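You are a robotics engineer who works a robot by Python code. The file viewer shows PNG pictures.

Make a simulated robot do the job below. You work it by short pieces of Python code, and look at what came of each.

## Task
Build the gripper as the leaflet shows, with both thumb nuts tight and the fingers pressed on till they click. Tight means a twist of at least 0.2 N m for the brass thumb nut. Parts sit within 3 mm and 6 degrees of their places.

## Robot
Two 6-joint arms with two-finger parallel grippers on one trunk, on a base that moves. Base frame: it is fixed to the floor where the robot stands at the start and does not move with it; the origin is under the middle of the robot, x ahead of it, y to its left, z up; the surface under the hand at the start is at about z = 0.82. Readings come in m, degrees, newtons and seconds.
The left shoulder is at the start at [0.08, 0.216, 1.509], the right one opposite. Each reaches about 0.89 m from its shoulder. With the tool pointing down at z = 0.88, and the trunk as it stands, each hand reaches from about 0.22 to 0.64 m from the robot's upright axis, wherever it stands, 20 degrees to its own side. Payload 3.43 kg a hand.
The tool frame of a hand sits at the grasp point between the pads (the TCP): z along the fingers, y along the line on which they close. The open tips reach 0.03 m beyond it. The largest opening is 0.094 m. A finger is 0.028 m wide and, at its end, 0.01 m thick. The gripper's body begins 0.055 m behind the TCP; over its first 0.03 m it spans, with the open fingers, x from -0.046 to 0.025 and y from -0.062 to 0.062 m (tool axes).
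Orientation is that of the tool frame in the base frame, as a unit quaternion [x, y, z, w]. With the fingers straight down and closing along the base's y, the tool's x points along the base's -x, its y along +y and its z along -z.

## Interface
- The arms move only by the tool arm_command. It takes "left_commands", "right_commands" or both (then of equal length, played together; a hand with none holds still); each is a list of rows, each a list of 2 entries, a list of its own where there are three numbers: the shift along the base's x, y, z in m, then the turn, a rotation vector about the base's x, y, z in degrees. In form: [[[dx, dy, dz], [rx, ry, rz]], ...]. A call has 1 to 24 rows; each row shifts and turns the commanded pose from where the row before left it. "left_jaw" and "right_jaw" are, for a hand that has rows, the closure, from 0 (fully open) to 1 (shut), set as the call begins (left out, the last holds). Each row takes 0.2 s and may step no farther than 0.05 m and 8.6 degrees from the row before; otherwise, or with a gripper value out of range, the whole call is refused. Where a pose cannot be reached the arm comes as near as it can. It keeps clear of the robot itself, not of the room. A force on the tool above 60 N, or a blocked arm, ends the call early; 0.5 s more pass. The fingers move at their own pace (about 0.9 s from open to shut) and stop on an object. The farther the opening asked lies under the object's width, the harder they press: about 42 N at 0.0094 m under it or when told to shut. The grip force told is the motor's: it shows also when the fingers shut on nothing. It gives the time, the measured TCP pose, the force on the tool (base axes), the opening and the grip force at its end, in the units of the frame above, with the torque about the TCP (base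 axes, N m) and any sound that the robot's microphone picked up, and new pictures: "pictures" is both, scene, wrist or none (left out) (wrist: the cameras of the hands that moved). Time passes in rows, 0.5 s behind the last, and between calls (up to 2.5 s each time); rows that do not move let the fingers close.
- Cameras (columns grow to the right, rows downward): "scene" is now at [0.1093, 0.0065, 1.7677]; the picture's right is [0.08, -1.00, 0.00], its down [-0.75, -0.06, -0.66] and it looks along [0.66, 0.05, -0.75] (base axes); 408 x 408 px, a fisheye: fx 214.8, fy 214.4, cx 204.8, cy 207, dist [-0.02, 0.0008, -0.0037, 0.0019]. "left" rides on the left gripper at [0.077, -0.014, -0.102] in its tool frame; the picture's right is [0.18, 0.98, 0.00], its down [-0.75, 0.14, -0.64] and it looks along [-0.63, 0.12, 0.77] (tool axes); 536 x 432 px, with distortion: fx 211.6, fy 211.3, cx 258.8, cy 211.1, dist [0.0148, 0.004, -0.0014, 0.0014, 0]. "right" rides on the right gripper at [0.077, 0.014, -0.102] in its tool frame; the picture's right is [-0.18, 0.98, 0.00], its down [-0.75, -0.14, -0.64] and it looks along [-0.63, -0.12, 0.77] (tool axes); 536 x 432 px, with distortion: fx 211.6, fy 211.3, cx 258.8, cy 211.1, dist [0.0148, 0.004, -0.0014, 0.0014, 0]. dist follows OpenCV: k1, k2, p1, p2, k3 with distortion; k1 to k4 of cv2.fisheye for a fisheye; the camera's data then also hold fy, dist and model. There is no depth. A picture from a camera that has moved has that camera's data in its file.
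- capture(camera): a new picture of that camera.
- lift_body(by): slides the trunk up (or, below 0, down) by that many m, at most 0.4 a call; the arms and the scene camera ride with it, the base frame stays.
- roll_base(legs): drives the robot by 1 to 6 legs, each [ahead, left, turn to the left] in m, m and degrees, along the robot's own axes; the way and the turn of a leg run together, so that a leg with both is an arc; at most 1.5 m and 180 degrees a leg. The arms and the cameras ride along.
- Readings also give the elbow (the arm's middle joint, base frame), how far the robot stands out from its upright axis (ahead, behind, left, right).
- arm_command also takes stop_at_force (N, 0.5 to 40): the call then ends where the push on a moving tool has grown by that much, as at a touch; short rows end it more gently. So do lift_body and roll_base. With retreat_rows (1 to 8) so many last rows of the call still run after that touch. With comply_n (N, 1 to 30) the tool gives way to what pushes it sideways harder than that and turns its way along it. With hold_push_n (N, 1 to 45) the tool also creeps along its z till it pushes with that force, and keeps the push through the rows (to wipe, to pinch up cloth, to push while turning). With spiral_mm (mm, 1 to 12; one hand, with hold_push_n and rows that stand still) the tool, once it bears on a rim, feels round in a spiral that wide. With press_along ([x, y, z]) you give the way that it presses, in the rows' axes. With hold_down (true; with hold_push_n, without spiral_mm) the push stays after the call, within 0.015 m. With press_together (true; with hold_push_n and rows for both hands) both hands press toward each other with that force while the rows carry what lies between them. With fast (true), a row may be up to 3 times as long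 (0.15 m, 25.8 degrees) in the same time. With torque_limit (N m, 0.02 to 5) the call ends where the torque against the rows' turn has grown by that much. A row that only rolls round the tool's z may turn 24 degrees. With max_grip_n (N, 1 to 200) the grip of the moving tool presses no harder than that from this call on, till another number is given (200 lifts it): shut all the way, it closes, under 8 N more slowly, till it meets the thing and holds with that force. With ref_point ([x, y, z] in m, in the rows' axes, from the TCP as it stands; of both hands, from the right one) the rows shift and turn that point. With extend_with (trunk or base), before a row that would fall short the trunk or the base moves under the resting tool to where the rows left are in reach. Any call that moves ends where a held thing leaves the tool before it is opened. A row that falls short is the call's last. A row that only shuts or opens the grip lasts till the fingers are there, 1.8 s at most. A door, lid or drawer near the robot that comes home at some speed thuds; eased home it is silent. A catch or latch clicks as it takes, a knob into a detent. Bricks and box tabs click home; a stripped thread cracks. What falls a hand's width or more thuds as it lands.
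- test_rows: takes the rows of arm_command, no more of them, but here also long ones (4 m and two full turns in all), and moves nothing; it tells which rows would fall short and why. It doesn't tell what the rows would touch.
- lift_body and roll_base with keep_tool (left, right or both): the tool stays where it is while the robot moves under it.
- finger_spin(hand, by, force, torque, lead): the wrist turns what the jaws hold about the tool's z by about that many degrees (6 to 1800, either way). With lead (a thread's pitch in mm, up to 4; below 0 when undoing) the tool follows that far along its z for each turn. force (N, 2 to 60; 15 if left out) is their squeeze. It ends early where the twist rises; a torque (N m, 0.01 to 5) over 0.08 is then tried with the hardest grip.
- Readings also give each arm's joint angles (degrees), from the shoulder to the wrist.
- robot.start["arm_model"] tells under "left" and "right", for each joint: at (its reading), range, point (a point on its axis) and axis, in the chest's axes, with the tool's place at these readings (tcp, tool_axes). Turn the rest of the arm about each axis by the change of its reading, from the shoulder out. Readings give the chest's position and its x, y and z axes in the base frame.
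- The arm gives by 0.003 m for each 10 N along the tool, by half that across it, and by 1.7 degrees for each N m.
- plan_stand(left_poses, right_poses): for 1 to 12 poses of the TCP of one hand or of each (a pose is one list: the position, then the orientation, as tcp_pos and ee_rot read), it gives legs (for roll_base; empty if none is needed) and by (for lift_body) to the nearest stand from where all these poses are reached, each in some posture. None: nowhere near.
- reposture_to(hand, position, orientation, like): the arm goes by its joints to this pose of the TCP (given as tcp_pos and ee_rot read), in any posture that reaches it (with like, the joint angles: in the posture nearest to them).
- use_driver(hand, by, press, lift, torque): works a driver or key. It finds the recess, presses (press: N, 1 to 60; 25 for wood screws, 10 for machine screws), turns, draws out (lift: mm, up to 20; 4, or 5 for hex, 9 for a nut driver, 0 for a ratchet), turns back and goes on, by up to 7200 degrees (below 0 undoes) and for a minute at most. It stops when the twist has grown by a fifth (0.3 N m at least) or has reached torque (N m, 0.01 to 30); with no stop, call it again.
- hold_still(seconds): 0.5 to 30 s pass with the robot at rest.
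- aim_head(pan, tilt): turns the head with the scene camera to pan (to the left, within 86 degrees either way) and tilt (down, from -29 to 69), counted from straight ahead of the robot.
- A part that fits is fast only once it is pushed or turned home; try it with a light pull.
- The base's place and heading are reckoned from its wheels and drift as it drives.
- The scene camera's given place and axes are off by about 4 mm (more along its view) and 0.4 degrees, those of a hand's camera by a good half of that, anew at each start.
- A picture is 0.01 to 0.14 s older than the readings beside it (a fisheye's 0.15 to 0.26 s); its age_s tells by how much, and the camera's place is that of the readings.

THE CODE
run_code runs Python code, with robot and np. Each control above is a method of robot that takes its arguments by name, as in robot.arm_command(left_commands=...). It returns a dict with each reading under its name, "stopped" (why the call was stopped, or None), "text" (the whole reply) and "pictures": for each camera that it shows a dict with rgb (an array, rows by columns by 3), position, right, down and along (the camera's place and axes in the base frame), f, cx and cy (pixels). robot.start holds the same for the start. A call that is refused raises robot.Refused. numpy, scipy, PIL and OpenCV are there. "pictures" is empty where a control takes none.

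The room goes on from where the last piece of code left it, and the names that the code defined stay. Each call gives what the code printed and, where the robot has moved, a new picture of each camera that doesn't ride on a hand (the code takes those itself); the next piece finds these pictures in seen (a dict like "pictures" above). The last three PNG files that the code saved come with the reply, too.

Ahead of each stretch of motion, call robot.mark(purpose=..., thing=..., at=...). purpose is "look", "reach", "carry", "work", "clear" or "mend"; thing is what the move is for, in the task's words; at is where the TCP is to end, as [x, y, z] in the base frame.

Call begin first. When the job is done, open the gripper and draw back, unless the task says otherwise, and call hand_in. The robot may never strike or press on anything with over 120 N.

Request:
begin()

```text
The code runs in /workdir/runs/start0.
clock: 0.0
left_tcp_pos: [0.5649, 0.296, 1.0853]
left_ee_rot: [0.0, 1.0, 0.0, 0.0]
left_force: [-0.7, 0.1, -0.2]
left_ft_torque: [-0.03, 0.0, -0.03]
left_opening: 0.0939
left_finger_force: 0.0
left_joint angles: [9.4, 24.9, 0.0, 88.9, 0.0, -113.8, -9.4]
left_elbow: [0.2647, 0.2458, 1.1922]
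right_tcp_pos: [0.4721, -0.1466, 0.9997]
right_ee_rot: [-0.001, 1.0, -0.001, 0.001]
right_force: [-0.4, -0.5, -0.5]
right_ft_torque: [0.0, -0.01, 0.01]
right_opening: 0.0939
right_finger_force: 0.0
right_joint angles: [-9.9, 7.3, 0.0, 98.5, 0.0, -105.8, 9.9]
right_elbow: [0.1619, -0.202, 1.1524]
trunk travel left (down, up): [-0.84, 0.0]
robot x, y, heading: [0.0004, 0.0014, 0.2]
stands out: [0.611, 0.332, 0.358, 0.304]
chest position: [0.0001, -0.0004, 1.5083]
chest axes: [[1.0, 0.0, -0.0002], [0.0, 1.0, 0.0], [0.0002, 0.0, 1.0]]
head pan, tilt: [4.6, 48.5]
at 0 s; pictures: scene
```

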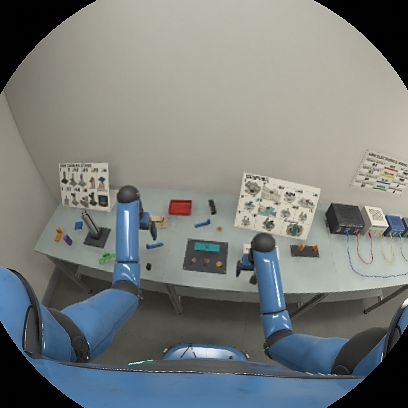

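```python
from PIL import Image
import cv2, os
print(os.getcwd())
print(robot.start.keys())
print(robot.start['arm_model'])
P={}
for c in ['scene','left','right']:
    r=robot.capture(camera=c)
    p=r['pictures'][c]; P[c]=p
    print(c,{k:v for k,v in p.items() if k!='rgb'})
    im=Image.fromarray(p['rgb']); im=im.resize((im.width*3,im.height*3),Image.LANCZOS) if c=='scene' else im.resize((im.width*2,im.height*2),Image.LANCZOS)
    im.save(c+'.png')
```

```text
/workdir/runs/start0
dict_keys(['stopped', 'text', 'clock', 'left_tcp_pos', 'left_ee_rot', 'left_force', 'left_ft_torque', 'left_opening', 'left_finger_force', 'left_joint angles', 'left_elbow', 'right_tcp_pos', 'right_ee_rot', 'right_force', 'right_ft_torque', 'right_opening', 'right_finger_force', 'right_joint angles', 'right_elbow', 'trunk travel left (down, up)', 'robot x, y, heading', 'stands out', 'chest position', 'chest axes', 'head pan, tilt', 'pictures', 'arm_model'])
{'left': {'at': [9.41, 24.91, 0.0, 88.89, 0.0, -113.8, -9.41], 'range': [[-107.0, 107.0], [-66.0, 124.0], [0.0, 0.0], [2.0, 147.0], [-164.0, 164.0], [-115.0, 115.0], [-172.0, 172.0]], 'point': [[0.0796, 0.2156, 0.1021], [0.0797, 0.2156, 0.0002], [0.1249, 0.2231, -0.0984], [0.2634, 0.246, -0.3129], [0.3699, 0.2637, -0.3057], [0.5648, 0.296, -0.2185], [0.5648, 0.296, -0.2885]], 'axis': [[-0.0002, 0.0, 1.0], [0.1635, -0.9865, 0.0], [0.0, 0.0, 0.0], [0.1635, -0.9865, 0.0], [-0.9026, -0.1496, -0.4037], [0.1635, -0.9865, 0.0], [-0.0002, -0.0001, 1.0]], 'slides': [False, False, False, False, False, False, False], 'tcp': [0.5648, 0.296, -0.4235], 'tool_axes': [[-1.0, 0.0, -0.0002], [0.0, 1.0, 0.0001], [0.0002, 0.0001, -1.0]]}, 'right': {'at': [-9.95, 7.35, 0.0, 98.5, 0.0, -105.84, 9.94], 'range': [[-107.0, 107.0], [-66.0, 124.0], [0.0, 0.0], [2.0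, 147.0], [-164.0, 164.0], [-115.0, 115.0], [-172.0, 172.0]], 'point': [[0.0796, -0.2157, 0.1021], [0.0797, -0.2157, 0.0002], [0.0934, -0.2133, -0.1076], [0.1616, -0.2013, -0.3545], [0.2678, -0.1827, -0.3623], [0.4724, -0.1468, -0.3033], [0.4724, -0.1468, -0.3733]], 'axis': [[0.0002, 0.0, -1.0], [0.1727, -0.985, 0.0], [0.0, 0.0, 0.0], [0.1727, -0.985, 0.0], [0.9475, 0.1662, 0.2733], [0.1727, -0.985, 0.0001], [0.0003, 0.0, -1.0]], 'slides': [False, False, False, False, False, False, False], 'tcp': [0.4725, -0.1468, -0.5083], 'tool_axes': [[-1.0, 0.0, -0.0003], [0.0, 1.0, 0.0], [0.0003, 0.0, -1.0]]}}
scene {'position': array([0.1093, 0.0065, 1.7677]), 'right': array([ 0.0804, -0.9968,  0.    ]), 'down': array([-0.7471, -0.0602, -0.662 ]), 'along': array([ 0.6599,  0.0532, -0.7495]), 'f': 214.8, 'cx': 204.8, 'cy': 207.0, 'fy': 214.4, 'dist': array([-0.02  ,  0.0008, -0.0037,  0.0019]), 'model': 'fisheye', 'age_s': 0.186}
left {'position': array([0.49  , 0.2814, 1.1861]), 'right': array([-1.843e-01,  9.829e-01, -6.000e-04]), 'down': array([0.755 , 0.1419, 0.6402]), 'along': array([ 0.6293,  0.1175, -0.7682]), 'f': 211.6, 'cx': 258.8, 'cy': 211.1, 'fy': 211.3, 'dist': array([ 0.0148,  0.004 , -0.0014,  0.0014,  0.    ]), 'model': 'radial', 'age_s': 0.031}
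right {'position': array([ 0.3948, -0.1326,  1.1022]), 'right': array([0.1847, 0.9828, 0.001 ]), 'down': array([ 0.7532, -0.1422,  0.6422]), 'along': array([ 0.6313, -0.1179, -0.7665]), 'f': 211.6, 'cx': 258.8, 'cy': 211.1, 'fy': 211.3, 'dist': array([ 0.0148,  0.004 , -0.0014,  0.0014,  0.    ]), 'model': 'radial', 'age_s': 0.024}
at 0 s; pictures: scene.png, left.png, right.png
```

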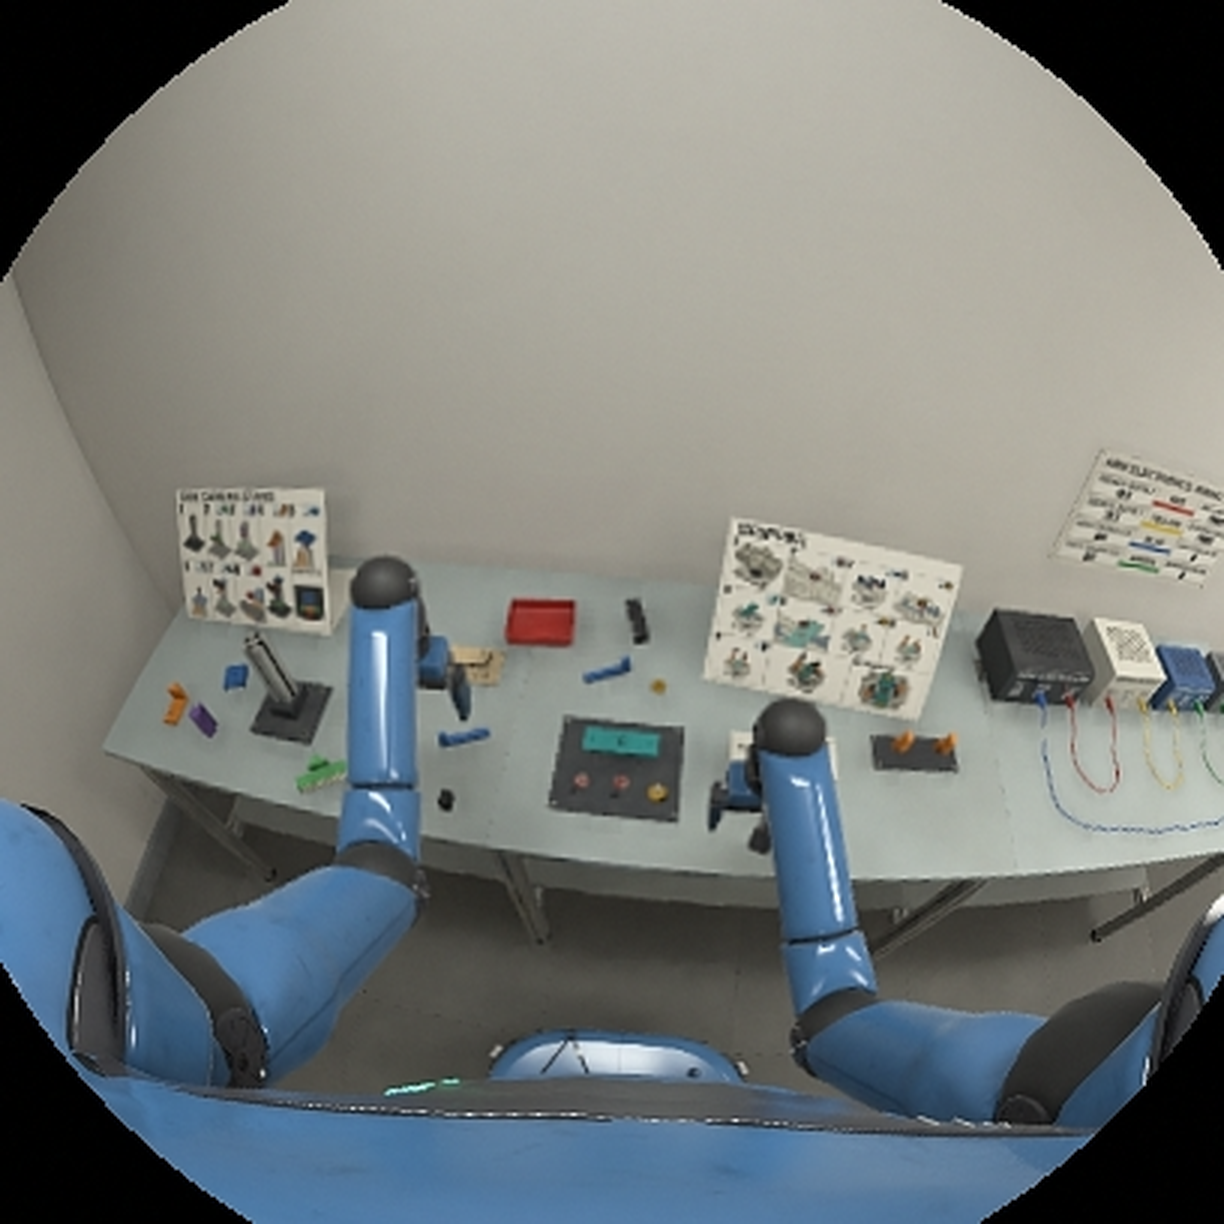

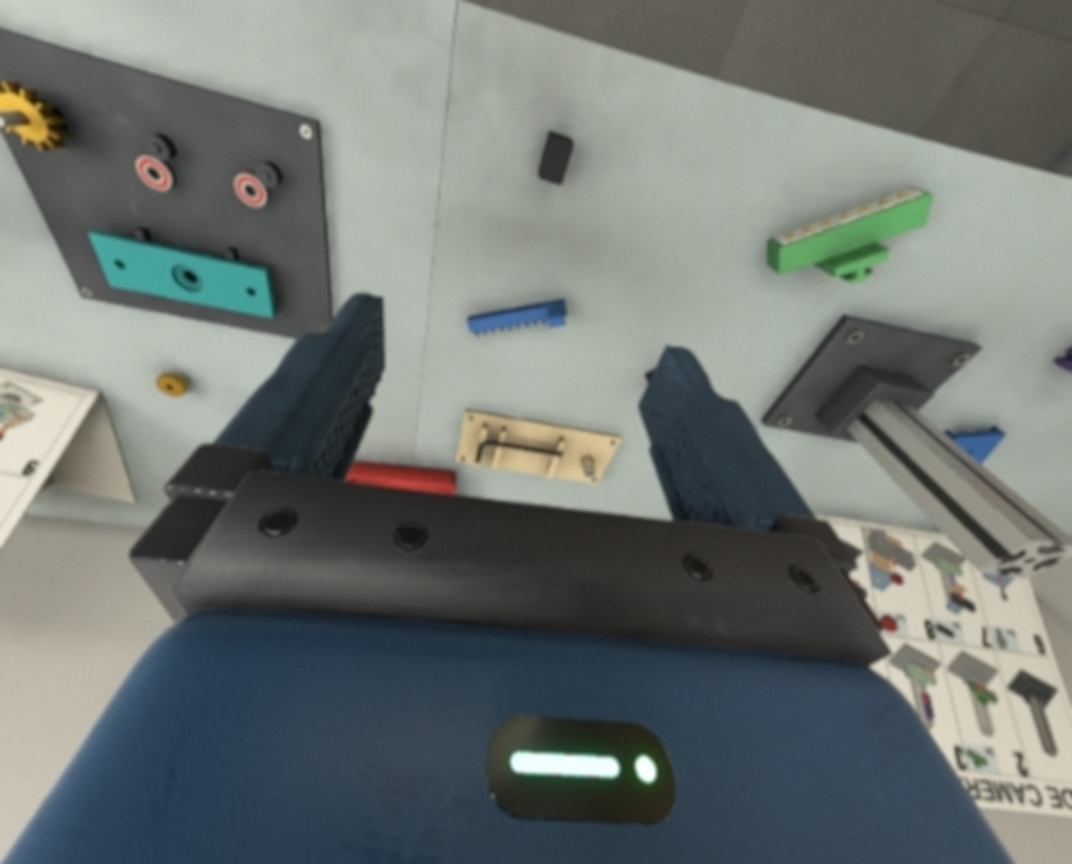

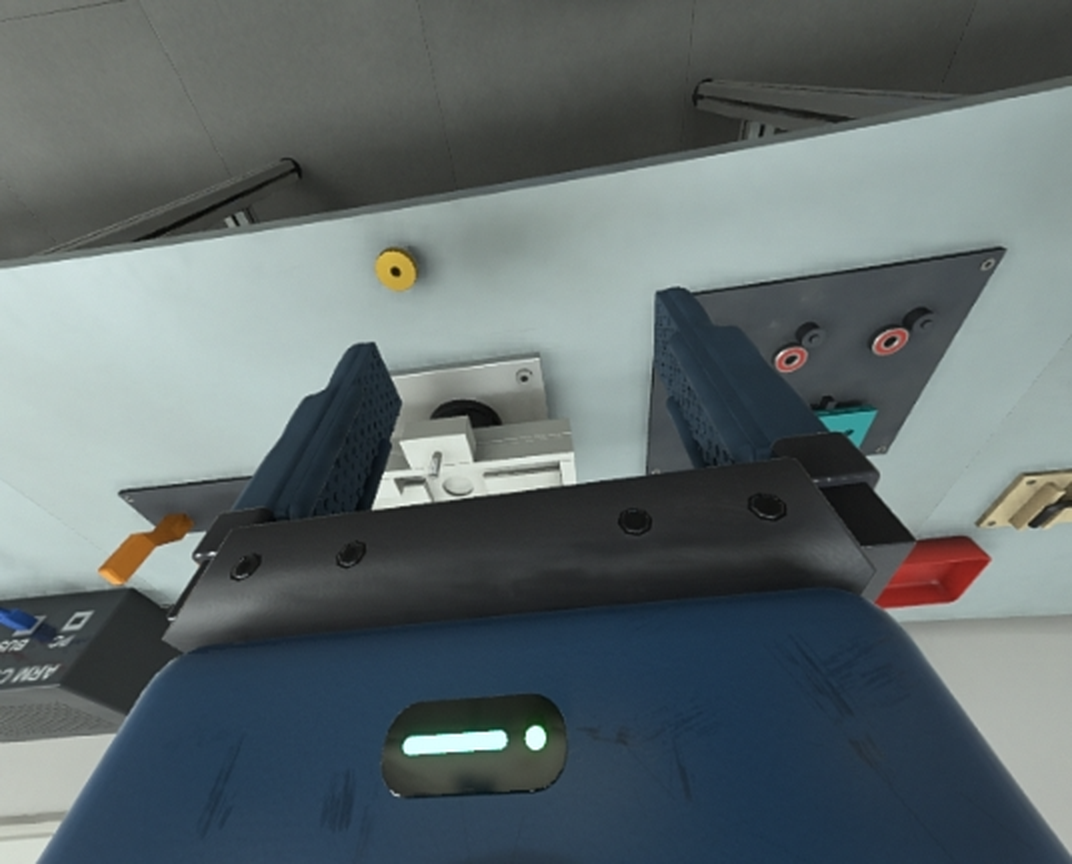

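```python
from scipy.spatial.transform import Rotation as R
def cap(c,n=1):
    acc=0
    for i in range(n):
        p=robot.capture(camera=c)['pictures'][c]; acc=acc+p['rgb'].astype(float)
    p=dict(p); p['rgb']=np.clip(acc/n+0.5,0,255).astype(np.uint8); return p
def Kmat(p): return np.array([[p['f'],0,p['cx']],[0,p['fy'],p['cy']],[0,0,1.]])
def Rc(p): return np.array([p['right'],p['down'],p['along']])
def ray(p,u,v):
    pt=np.array([[[u,v]]],float)
    if p['model']=='fisheye': x=cv2.fisheye.undistortPoints(pt,Kmat(p),np.array(p['dist']))[0,0]
    else: x=cv2.undistortPoints(pt,Kmat(p),np.array(p['dist']))[0,0]
    d=Rc(p).T@np.array([x[0],x[1],1]); return d/np.linalg.norm(d)
def hit(p,u,v,z):
    d=ray(p,u,v); o=np.array(p['position']); return o+d*(z-o[2])/d[2]
def proj(p,X):
    X=np.asarray(X,float).reshape(-1,3); c=(X-p['position'])@Rc(p).T
    k=p['dist']
    if p['model']=='fisheye':
        r=np.hypot(c[:,0],c[:,1])+1e-12; th=np.arctan2(r,c[:,2]); td=th*(1+k[0]*th**2+k[1]*th**4+k[2]*th**6+k[3]*th**8)
        x=c[:,0]/r*td; y=c[:,1]/r*td
    else:
        z=np.maximum(c[:,2],1e-4); a=c[:,0]/z; b=c[:,1]/z; r2=a*a+b*b; s=1+k[0]*r2+k[1]*r2*r2
        x=a*s+2*k[2]*a*b+k[3]*(r2+2*a*a); y=b*s+k[2]*(r2+2*b*b)+2*k[3]*a*b
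    return np.stack([x*p['f']+p['cx'],y*p['fy']+p['cy']],1)
def crop(p,u0,v0,u1,v1,s,name,rot=False):
    im=Image.fromarray(p['rgb']).crop((u0,v0,u1,v1)).resize(((u1-u0)*s,(v1-v0)*s),Image.BICUBIC)
    if rot: im=im.rotate(180)
    im.save(name)
def ortho(p,x0,x1,y0,y1,z,res=0.0002,name=None,grid=0.01):
    # up = +x, left = +y
    xs=np.arange(x1,x0,-res); ys=np.arange(y1,y0,-res)
    X,Y=np.meshgrid(xs,ys,indexing='ij'); pts=np.stack([X,Y,np.full_like(X,z)],-1)
    uv=proj(p,pts.reshape(-1,3)).reshape(len(xs),len(ys),2).astype(np.float32)
    im=cv2.remap(p['rgb'],uv[...,0],uv[...,1],cv2.INTER_CUBIC)
    if grid:
        im=im.copy(); ov=im.copy()
        for gx in np.arange(np.ceil(x0/grid),np.floor(x1/grid)+1)*grid:
            r=int(round((x1-gx)/res)); cv2.line(ov,(0,r),(im.shape[1],r),(255,255,0),1)
        for gy in np.arange(np.ceil(y0/grid),np.floor(y1/grid)+1)*grid:
            c=int(round((y1-gy)/res)); cv2.line(ov,(c,0),(c,im.shape[0]),(255,255,0),1)
        im=cv2.addWeighted(im,0.75,ov,0.25,0)
        for gx in np.arange(np.ceil(x0/grid),np.floor(x1/grid)+1)*grid:
            r=int(round((x1-gx)/res)); cv2.putText(im,'%d'%round(gx*1000),(0,r-2),0,0.4,(255,0,255),1)
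        for gy in np.arange(np.ceil(y0/grid),np.floor(y1/grid)+1)*grid:
            c=int(round((y1-gy)/res)); cv2.putText(im,'%d'%round(gy*1000),(c+1,12),0,0.4,(255,0,255),1)
    if name: Image.fromarray(im).save(name)
    return im
S0=cap('scene',12); L0=cap('left',6); R0=cap('right',6)
crop(S0,225,165,330,250,10,'a.png')
crop(S0,135,185,330,295,6,'b.png')
for n,(u,v) in dict(leafBL=(235,226),leafBR=(306,239),nut=(219,229),rack1=(202,224),rack2=(155,246),blk=(212,207),plate=(207,247),gear=(219,264),f1=(300,250),f2=(314,251),blk2=(148,267)).items(): print(n,hit(S0,u,v,0.82).round(3))
```

```text
leafBL [ 0.818 -0.103  0.82 ]
leafBR [ 0.749 -0.515  0.82 ]
nut [ 0.791 -0.016  0.82 ]
rack1 [0.818 0.079 0.82 ]
rack2 [0.652 0.311 0.82 ]
blk [0.947 0.032 0.82 ]
plate [0.672 0.041 0.82 ]
gear [ 0.579 -0.025  0.82 ]
f1 [ 0.676 -0.463  0.82 ]
f2 [ 0.67 -0.55  0.82]
blk2 [0.527 0.321 0.82 ]
at 0 s; pictures: a.png, b.png
```

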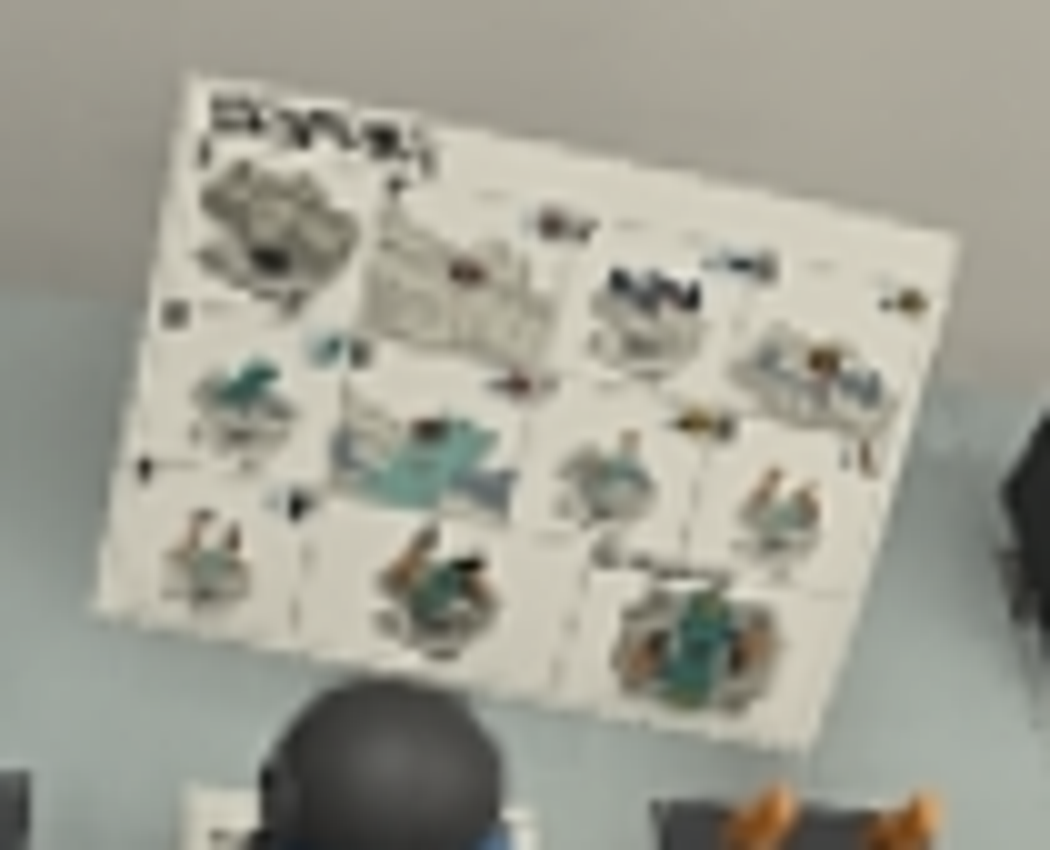

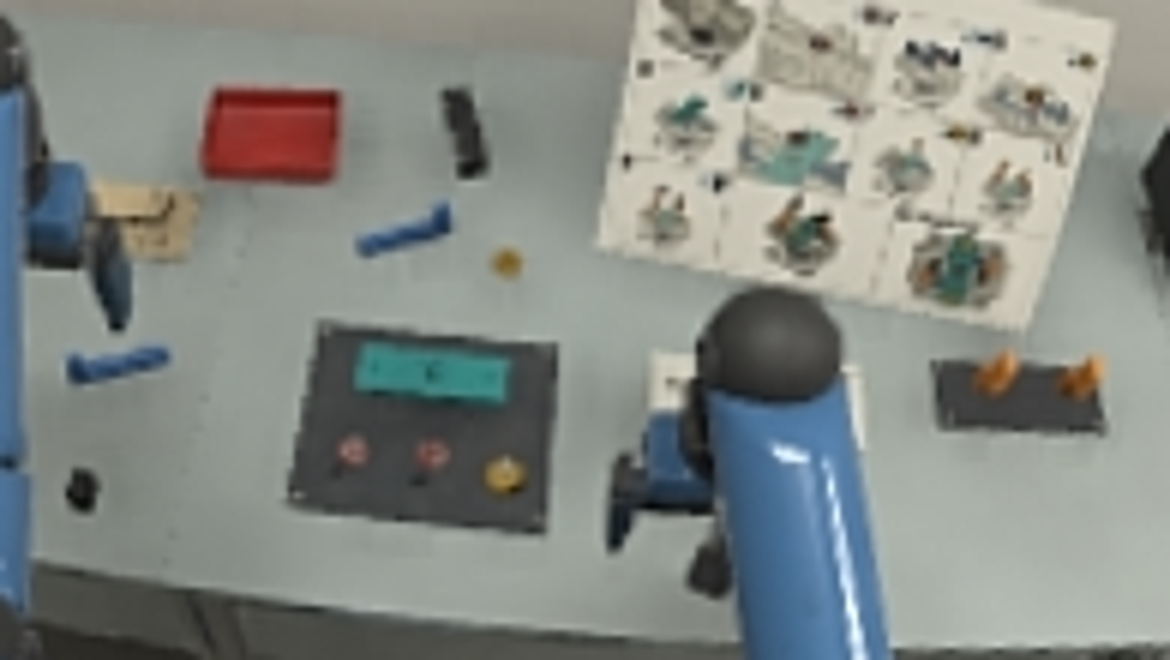

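```python
from scipy.optimize import least_squares
uv=np.array([[225+9.0-.5,165+61.2-.5],[225+81-.5,165+75.3-.5],[225+96.2-.5,165+23.3-.5],[225+19-.5,165+7-.5]])
def corners(q):
    x,y,yaw,tilt,w,h=q
    ex=np.array([np.sin(yaw),-np.cos(yaw),0]); fw=np.array([np.cos(yaw),np.sin(yaw),0]); ey=fw*np.cos(tilt)+np.array([0,0,np.sin(tilt)])
    o=np.array([x,y,0.823]); return np.array([o,o+w*ex,o+w*ex+h*ey,o+h*ey])
s=least_squares(lambda q:(proj(S0,corners(q))-uv).ravel(),[0.82,-0.1,-0.15,1,0.42,0.3]); print(s.x,np.degrees(s.x[2:4]),s.fun); LC=corners(s.x); print(LC)
for n,(u,v) in dict(e1=(130,277),e2=(200,286),e3=(300,292),back=(200,190)).items(): print(n,hit(S0,u,v,0.82).round(3))
print(hit(S0,206,345,0.25),hit(S0,181,314,0),hit(S0,292,317,0))
for n,(u,v,z) in dict(nut=(198,135,0.835),c=(270,177,0.825),stud=(218,228,0.9),e1=(0,134,0.82),e2=(535,42,0.82)).items(): print(n,hit(R0,u,v,z).round(3))
ortho(S0,0.35,1.05,-0.65,0.5,0.825,0.001,'a.png',0.1)
crop(R0,150,100,330,270,6,'b.png',True)
crop(L0,0,20,330,260,4,'c.png',True)
```

```text
[ 0.81661587 -0.09474791 -0.17937711  1.05250301  0.4205467   0.30400111] [-10.27755156  60.30398043] [ 0.0215456   0.02253001  0.00522692 -0.01734338 -0.01046505  0.03568541
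 -0.01674233 -0.03958447]
[[ 0.81661587 -0.09474791  0.823     ]
 [ 0.74158331 -0.50854695  0.823     ]
 [ 0.88976855 -0.5354168   1.08707541]
 [ 0.96480111 -0.12161776  1.08707541]]
e1 [0.459 0.401 0.82 ]
e2 [0.457 0.057 0.82 ]
e3 [ 0.435 -0.428  0.82 ]
back [1.085 0.116 0.82 ]
[0.22258168 0.00764839 0.25      ] [0.48735566 0.23173838 0.        ] [ 0.48336567 -0.70448545  0.        ]
nut [ 0.477 -0.226  0.835]
c [ 0.56  -0.146  0.825]
stud [ 0.58  -0.223  0.9  ]
e1 [ 0.436 -0.484  0.82 ]
e2 [0.46  0.139 0.82 ]
at 0 s; pictures: a.png, b.png, c.png
```

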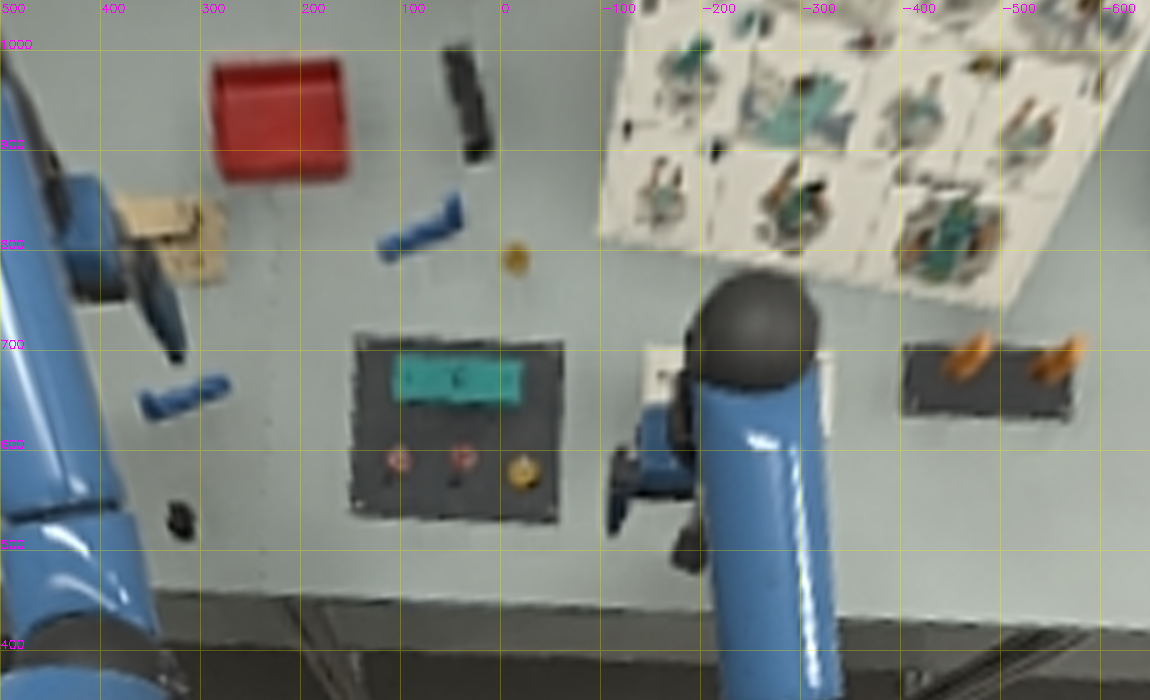

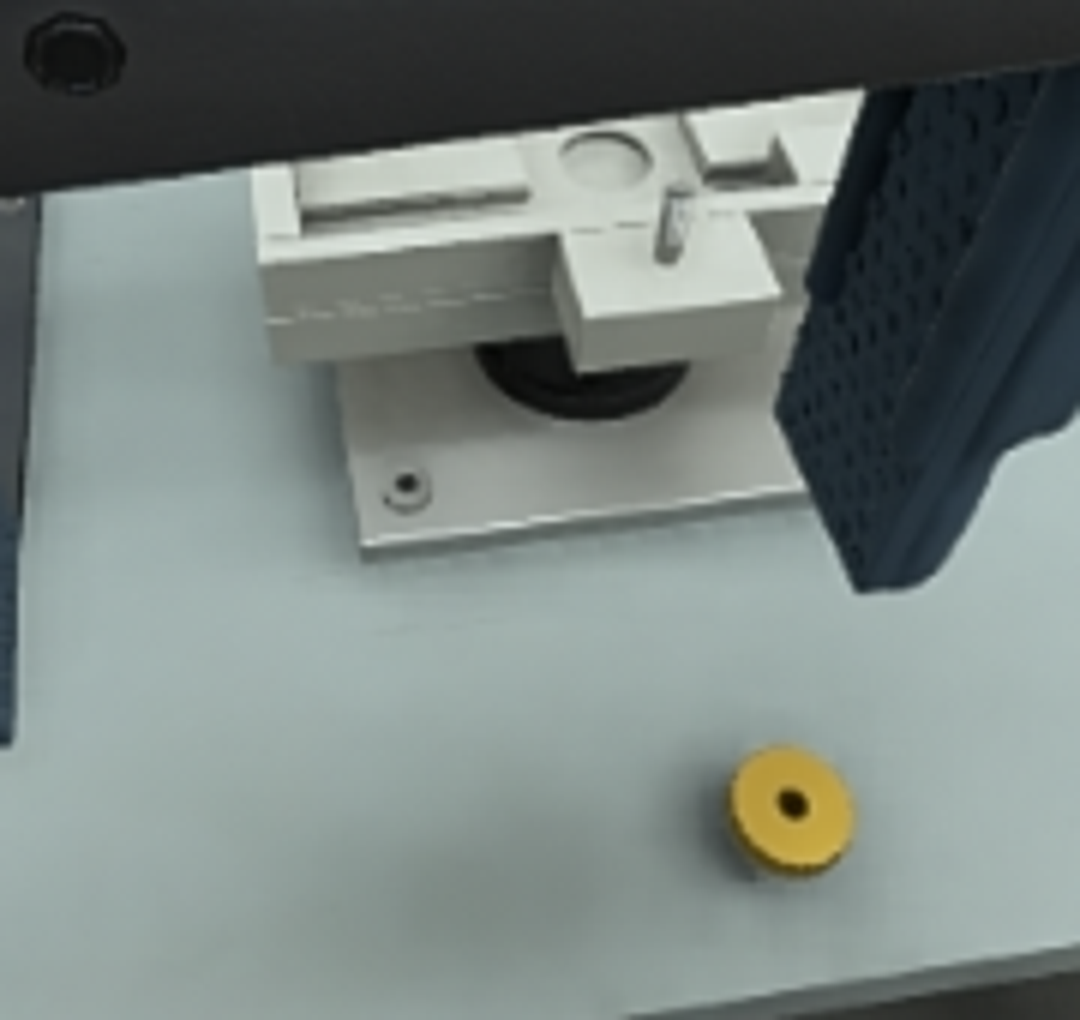

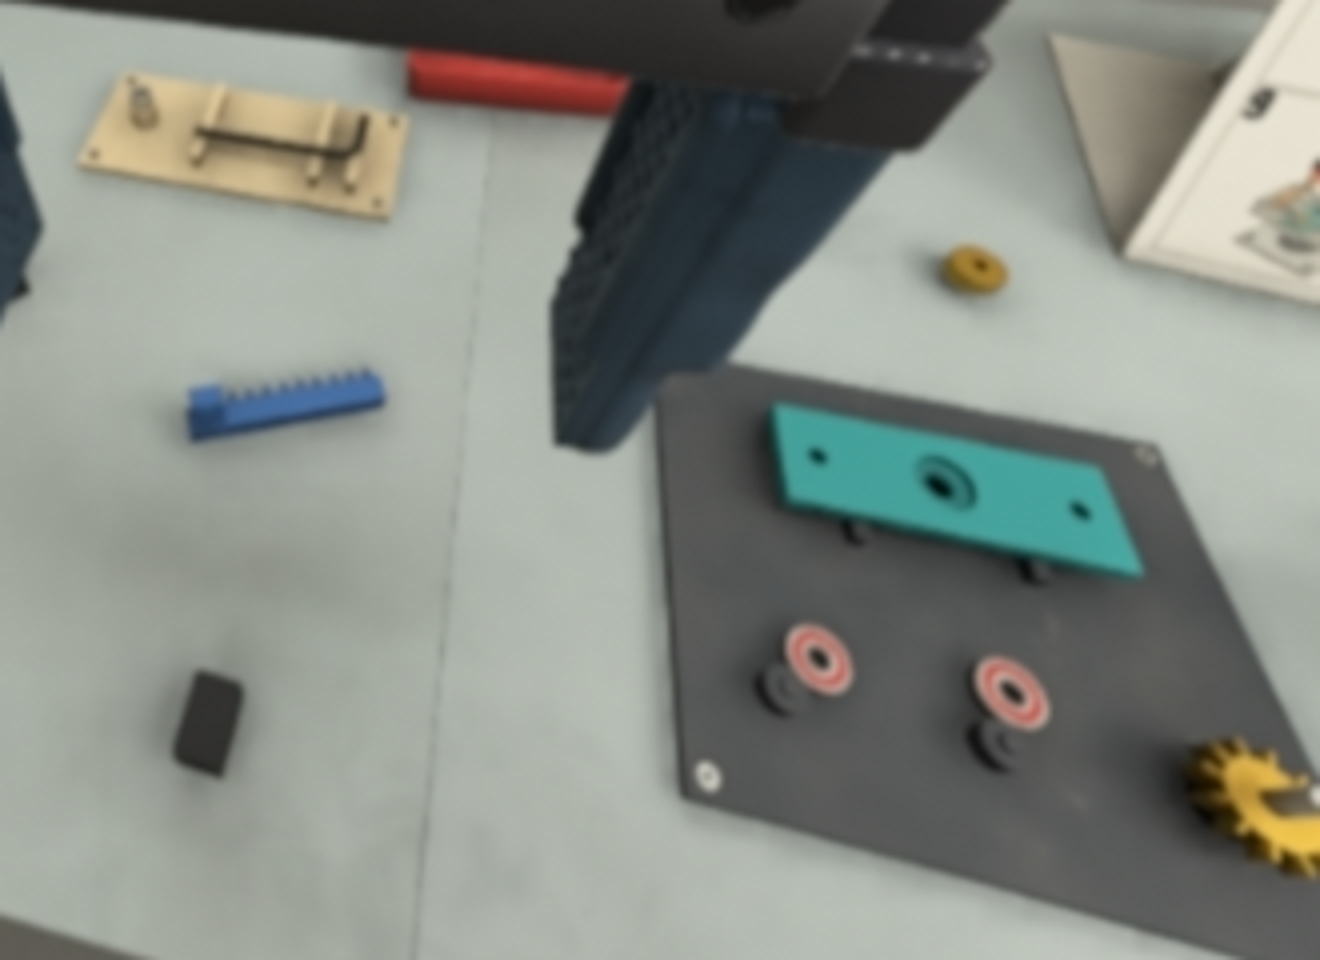

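```python
ST=dict(robot.start)
def upd(r,show=True):
    for k,v in r.items():
        if k not in('pictures',): ST[k]=v
    if show: print(r['text'])
    return r
def pos(h): return np.array(ST[h+'_tcp_pos'],float)
def rot(h): return R.from_quat(ST[h+'_ee_rot'])
DOWN=R.from_quat([0,1,0,0])
def ori(yaw=0,pitch=0,roll=0):
    # pitch>0: fingers tilt toward the hand's front (away from the camera)
    return R.from_euler('z',yaw,degrees=True)*R.from_euler('y',-pitch,degrees=True)*R.from_euler('x',roll,degrees=True)*DOWN
def plan(p0,r0,way,step=0.035,dstep=7.0,nmin=2,rad=0.03):
    # way: list of (pos, rot); corners rounded, eased at both ends
    Ps=[np.array(p0,float)]+[np.array(w[0],float) for w in way]; Rs=[r0]
    for w in way: Rs.append(w[1] if w[1] is not None else Rs[-1])
    T=[0]
    for i in range(1,len(Ps)):
        T.append(T[-1]+max(np.linalg.norm(Ps[i]-Ps[i-1])/step,np.degrees((Rs[i]*Rs[i-1].inv()).magnitude())/dstep,1e-3))
    T=np.array(T); Ps=np.array(Ps)
    from scipy.spatial.transform import Slerp
    sl=Slerp(T,R.concatenate(Rs))
    lin=lambda t:np.array([np.interp(t,T,Ps[:,k]) for k in range(3)])
    def P_(t):
        for i in range(1,len(T)-1):
            w=min(rad/step,(T[i]-T[i-1])*0.45,(T[i+1]-T[i])*0.45)
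            if abs(t-T[i])<w:
                s=(t-T[i]+w)/(2*w); return (1-s)**2*lin(T[i]-w)+2*s*(1-s)*Ps[i]+s*s*lin(T[i]+w)
        return lin(t)
    n=max(nmin,int(np.ceil(T[-1]+1.0)))
    v=np.ones(n)
    if n>=3: v[0]=v[-1]=0.5
    ts=np.concatenate([[0],np.cumsum(v)])/v.sum()*T[-1]; ts[-1]=T[-1]
    pp=[P_(t) for t in ts]; rr=sl(np.clip(ts,0,T[-1]))
    return [[(pp[i+1]-pp[i]).tolist(),np.degrees((rr[i+1]*rr[i].inv()).as_rotvec()).tolist()] for i in range(n)]
Z=[[0,0,0],[0,0,0]]
def brief(h,r):
    e=(rot(h)*DOWN.inv()).as_euler('ZYX',degrees=True)
    print(h,'t',r.get('clock'),'pos',ST[h+'_tcp_pos'],'ypr',np.round([e[0],-e[1],e[2]],2),'F',ST[h+'_force'],'T',ST[h+'_ft_torque'],'open',ST[h+'_opening'],'gf',ST[h+'_finger_force'],'stopped',r['stopped'])
    known=('clock','left_','right_','trunk travel','robot x','stands out','chest ','head pan')
    for l in r['text'].split('\n'):
        if not l.startswith(known): print('   >',l)
def go(h,way,jaw=None,step=0.035,dstep=7.0,nmin=2,rad=0.03,test=True,**kw):
    rows=plan(pos(h),rot(h),way,step,dstep,nmin,rad)
    for i in range(0,len(rows),24):
        a={h+'_commands':rows[i:i+24]}
        if jaw is not None: a[h+'_jaw']=jaw
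        r=upd(robot.arm_command(**a,**kw),False); brief(h,r)
        if r['stopped']: break
    return r
def test(h,way,**k):
    rows=plan(pos(h),rot(h),way,**k)
    if len(rows)>24: rows=plan(pos(h),rot(h),way,step=0.08,dstep=16)
    print(len(rows),robot.test_rows(**{h+'_commands':rows})['text'])
def J(w): return float(np.clip(1-w/0.094,0,1))
way=[([0.62,-0.25,1.108],ori(0,20))]
test('right',way)
robot.mark(purpose='look',thing='leaflet',at=[0.79,-0.30,1.108])
go('right',[([0.546,-0.198,1.054],ori(0,10))]); R1=cap('right',4)
go('right',way); R2=cap('right',4); S1=cap('scene',8)
crop(R1,0,0,536,300,3,'a.png',True);crop(R2,0,0,536,300,3,'b.png',True)
ortho(S1,0.35,1.05,-0.65,0.5,0.825,0.001,'c.png',0.1)
```

```text
8 every row is in reach
right t 1.6 pos [0.5454, -0.1991, 1.0539] ypr [-0.01  9.76  0.12] F [0.0, 0.7, 1.1] T [0.01, -0.01, 0.05] open 0.0939 gf 0.0 stopped None
   > right joints allow a turn about the tool's z of: [170.0, -170.0]
right t 3.2 pos [0.6204, -0.2495, 1.1075] ypr [-0.28 20.28  0.28] F [-0.6, -0.1, -0.7] T [0.01, 0.04, -0.02] open 0.0939 gf 0.1 stopped None
   > right joints allow a turn about the tool's z of: [170.0, -160.0]
at 3 s; pictures: scene, a.png, b.png, c.png
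```

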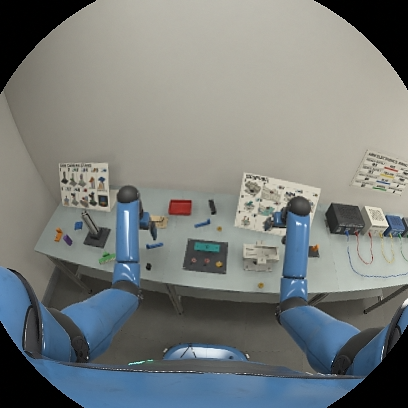

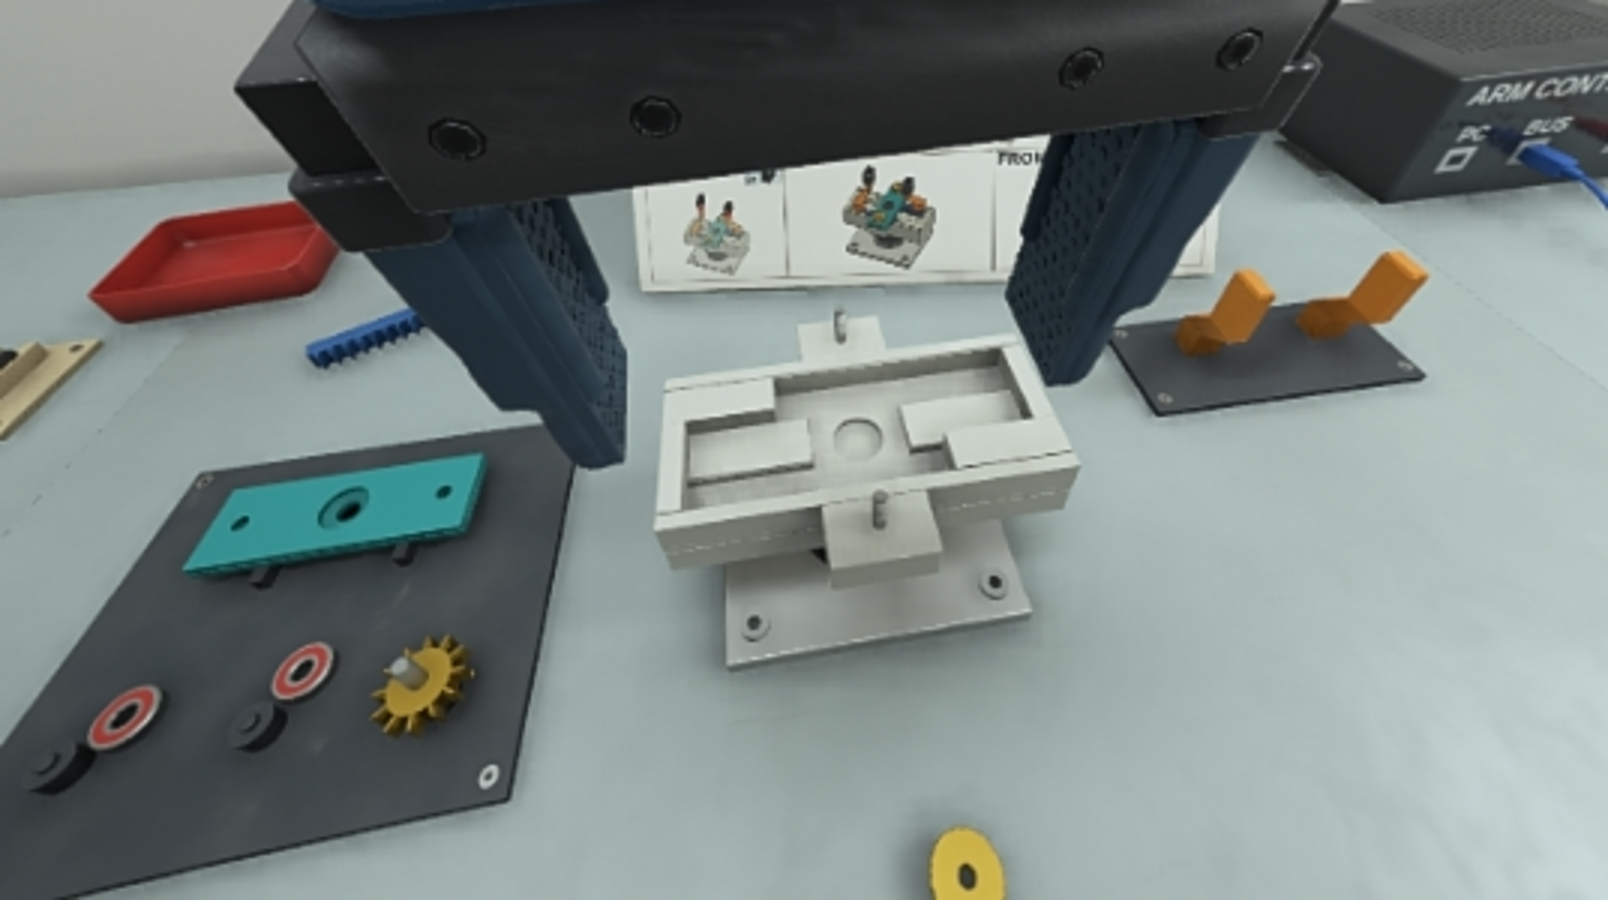

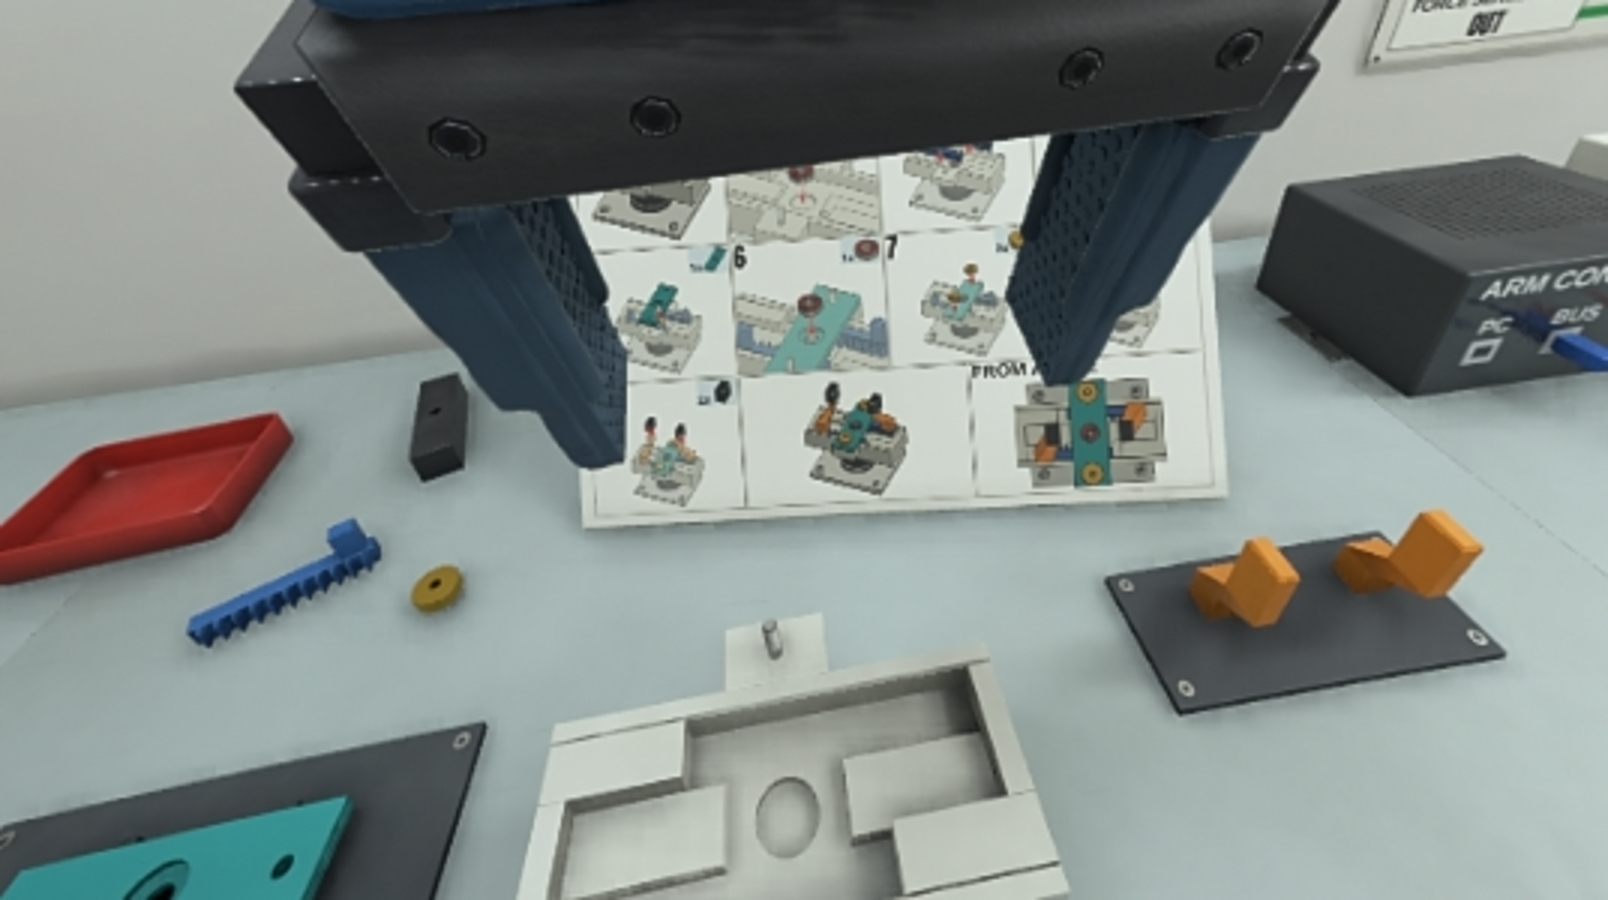

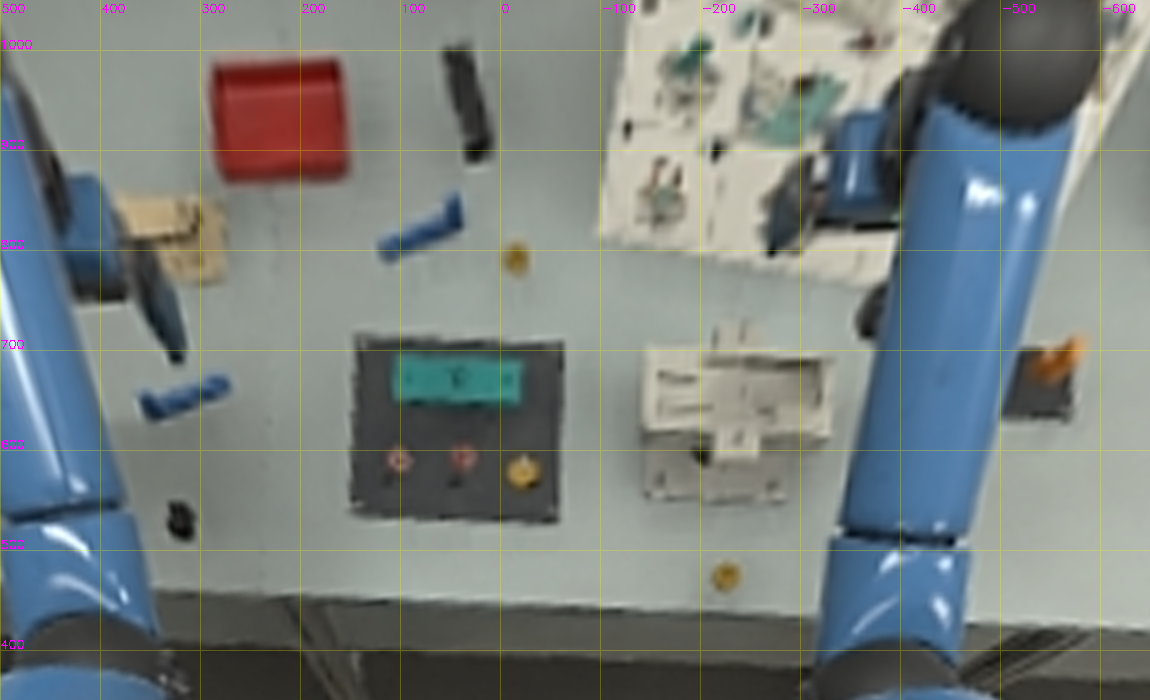

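```python
robot.mark(purpose='look',thing='leaflet',at=[0.80,-0.29,1.108])
r=upd(robot.roll_base(legs=[[0.18,-0.04,0]]))
R3=cap('right',10); L3=cap('left',8); S3=cap('scene',8)
def leaf(p,a0,a1,b0,b1,res,name,C=None):
    C=LC if C is None else C
    ex=(C[1]-C[0]); ey=(C[3]-C[0]); ex/=np.linalg.norm(ex); ey/=np.linalg.norm(ey)
    A,B=np.meshgrid(np.arange(a0,a1,res),np.arange(b1,b0,-res))
    pts=C[0]+A[...,None]*ex+B[...,None]*ey
    uv=proj(p,pts.reshape(-1,3)).reshape(*A.shape,2).astype(np.float32)
    im=cv2.remap(p['rgb'],uv[...,0],uv[...,1],cv2.INTER_LANCZOS4); Image.fromarray(im).save(name)
leaf(R3,-0.01,0.43,-0.01,0.31,0.0003,'a.png')
crop(L3,0,0,536,300,3,'b.png',True)
ortho(S3,0.35,1.05,-0.65,0.6,0.825,0.001,'c.png',0.1)
```

```text
clock: 6.1
left_tcp_pos: [0.7496, 0.257, 1.0839]
left_ee_rot: [0.0, 1.0, 0.0, -0.001]
left_force: [0.6, 0.9, 0.2]
left_ft_torque: [-0.01, 0.04, 0.01]
left_opening: 0.0939
left_finger_force: 0.1
left_joint angles: [9.4, 24.9, 0.0, 88.8, 0.0, -113.7, -9.4]
left_elbow: [0.4454, 0.2071, 1.198]
right_tcp_pos: [0.8061, -0.2897, 1.108]
right_ee_rot: [0.002, 0.984, 0.002, 0.176]
right_force: [-0.7, -0.9, 0.9]
right_ft_torque: [0.02, 0.0, 0.02]
right_opening: 0.0939
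right_finger_force: 0.1
right_joint angles: [4.2, 22.4, 0.0, 95.0, 1.6, -97.2, -3.4]
right_elbow: [0.4328, -0.2707, 1.1863]
trunk travel left (down, up): [-0.84, 0.0]
robot x, y, heading: [0.1843, -0.0451, -0.1]
stands out: [0.645, 0.361, 0.358, 0.346]
chest position: [0.184, -0.0411, 1.5084]
chest axes: [[1.0, -0.0002, -0.001], [0.0002, 1.0, 0.0], [0.001, 0.0, 1.0]]
head pan, tilt: [4.6, 48.5]
at 6 s; pictures: scene, a.png, b.png, c.png
```

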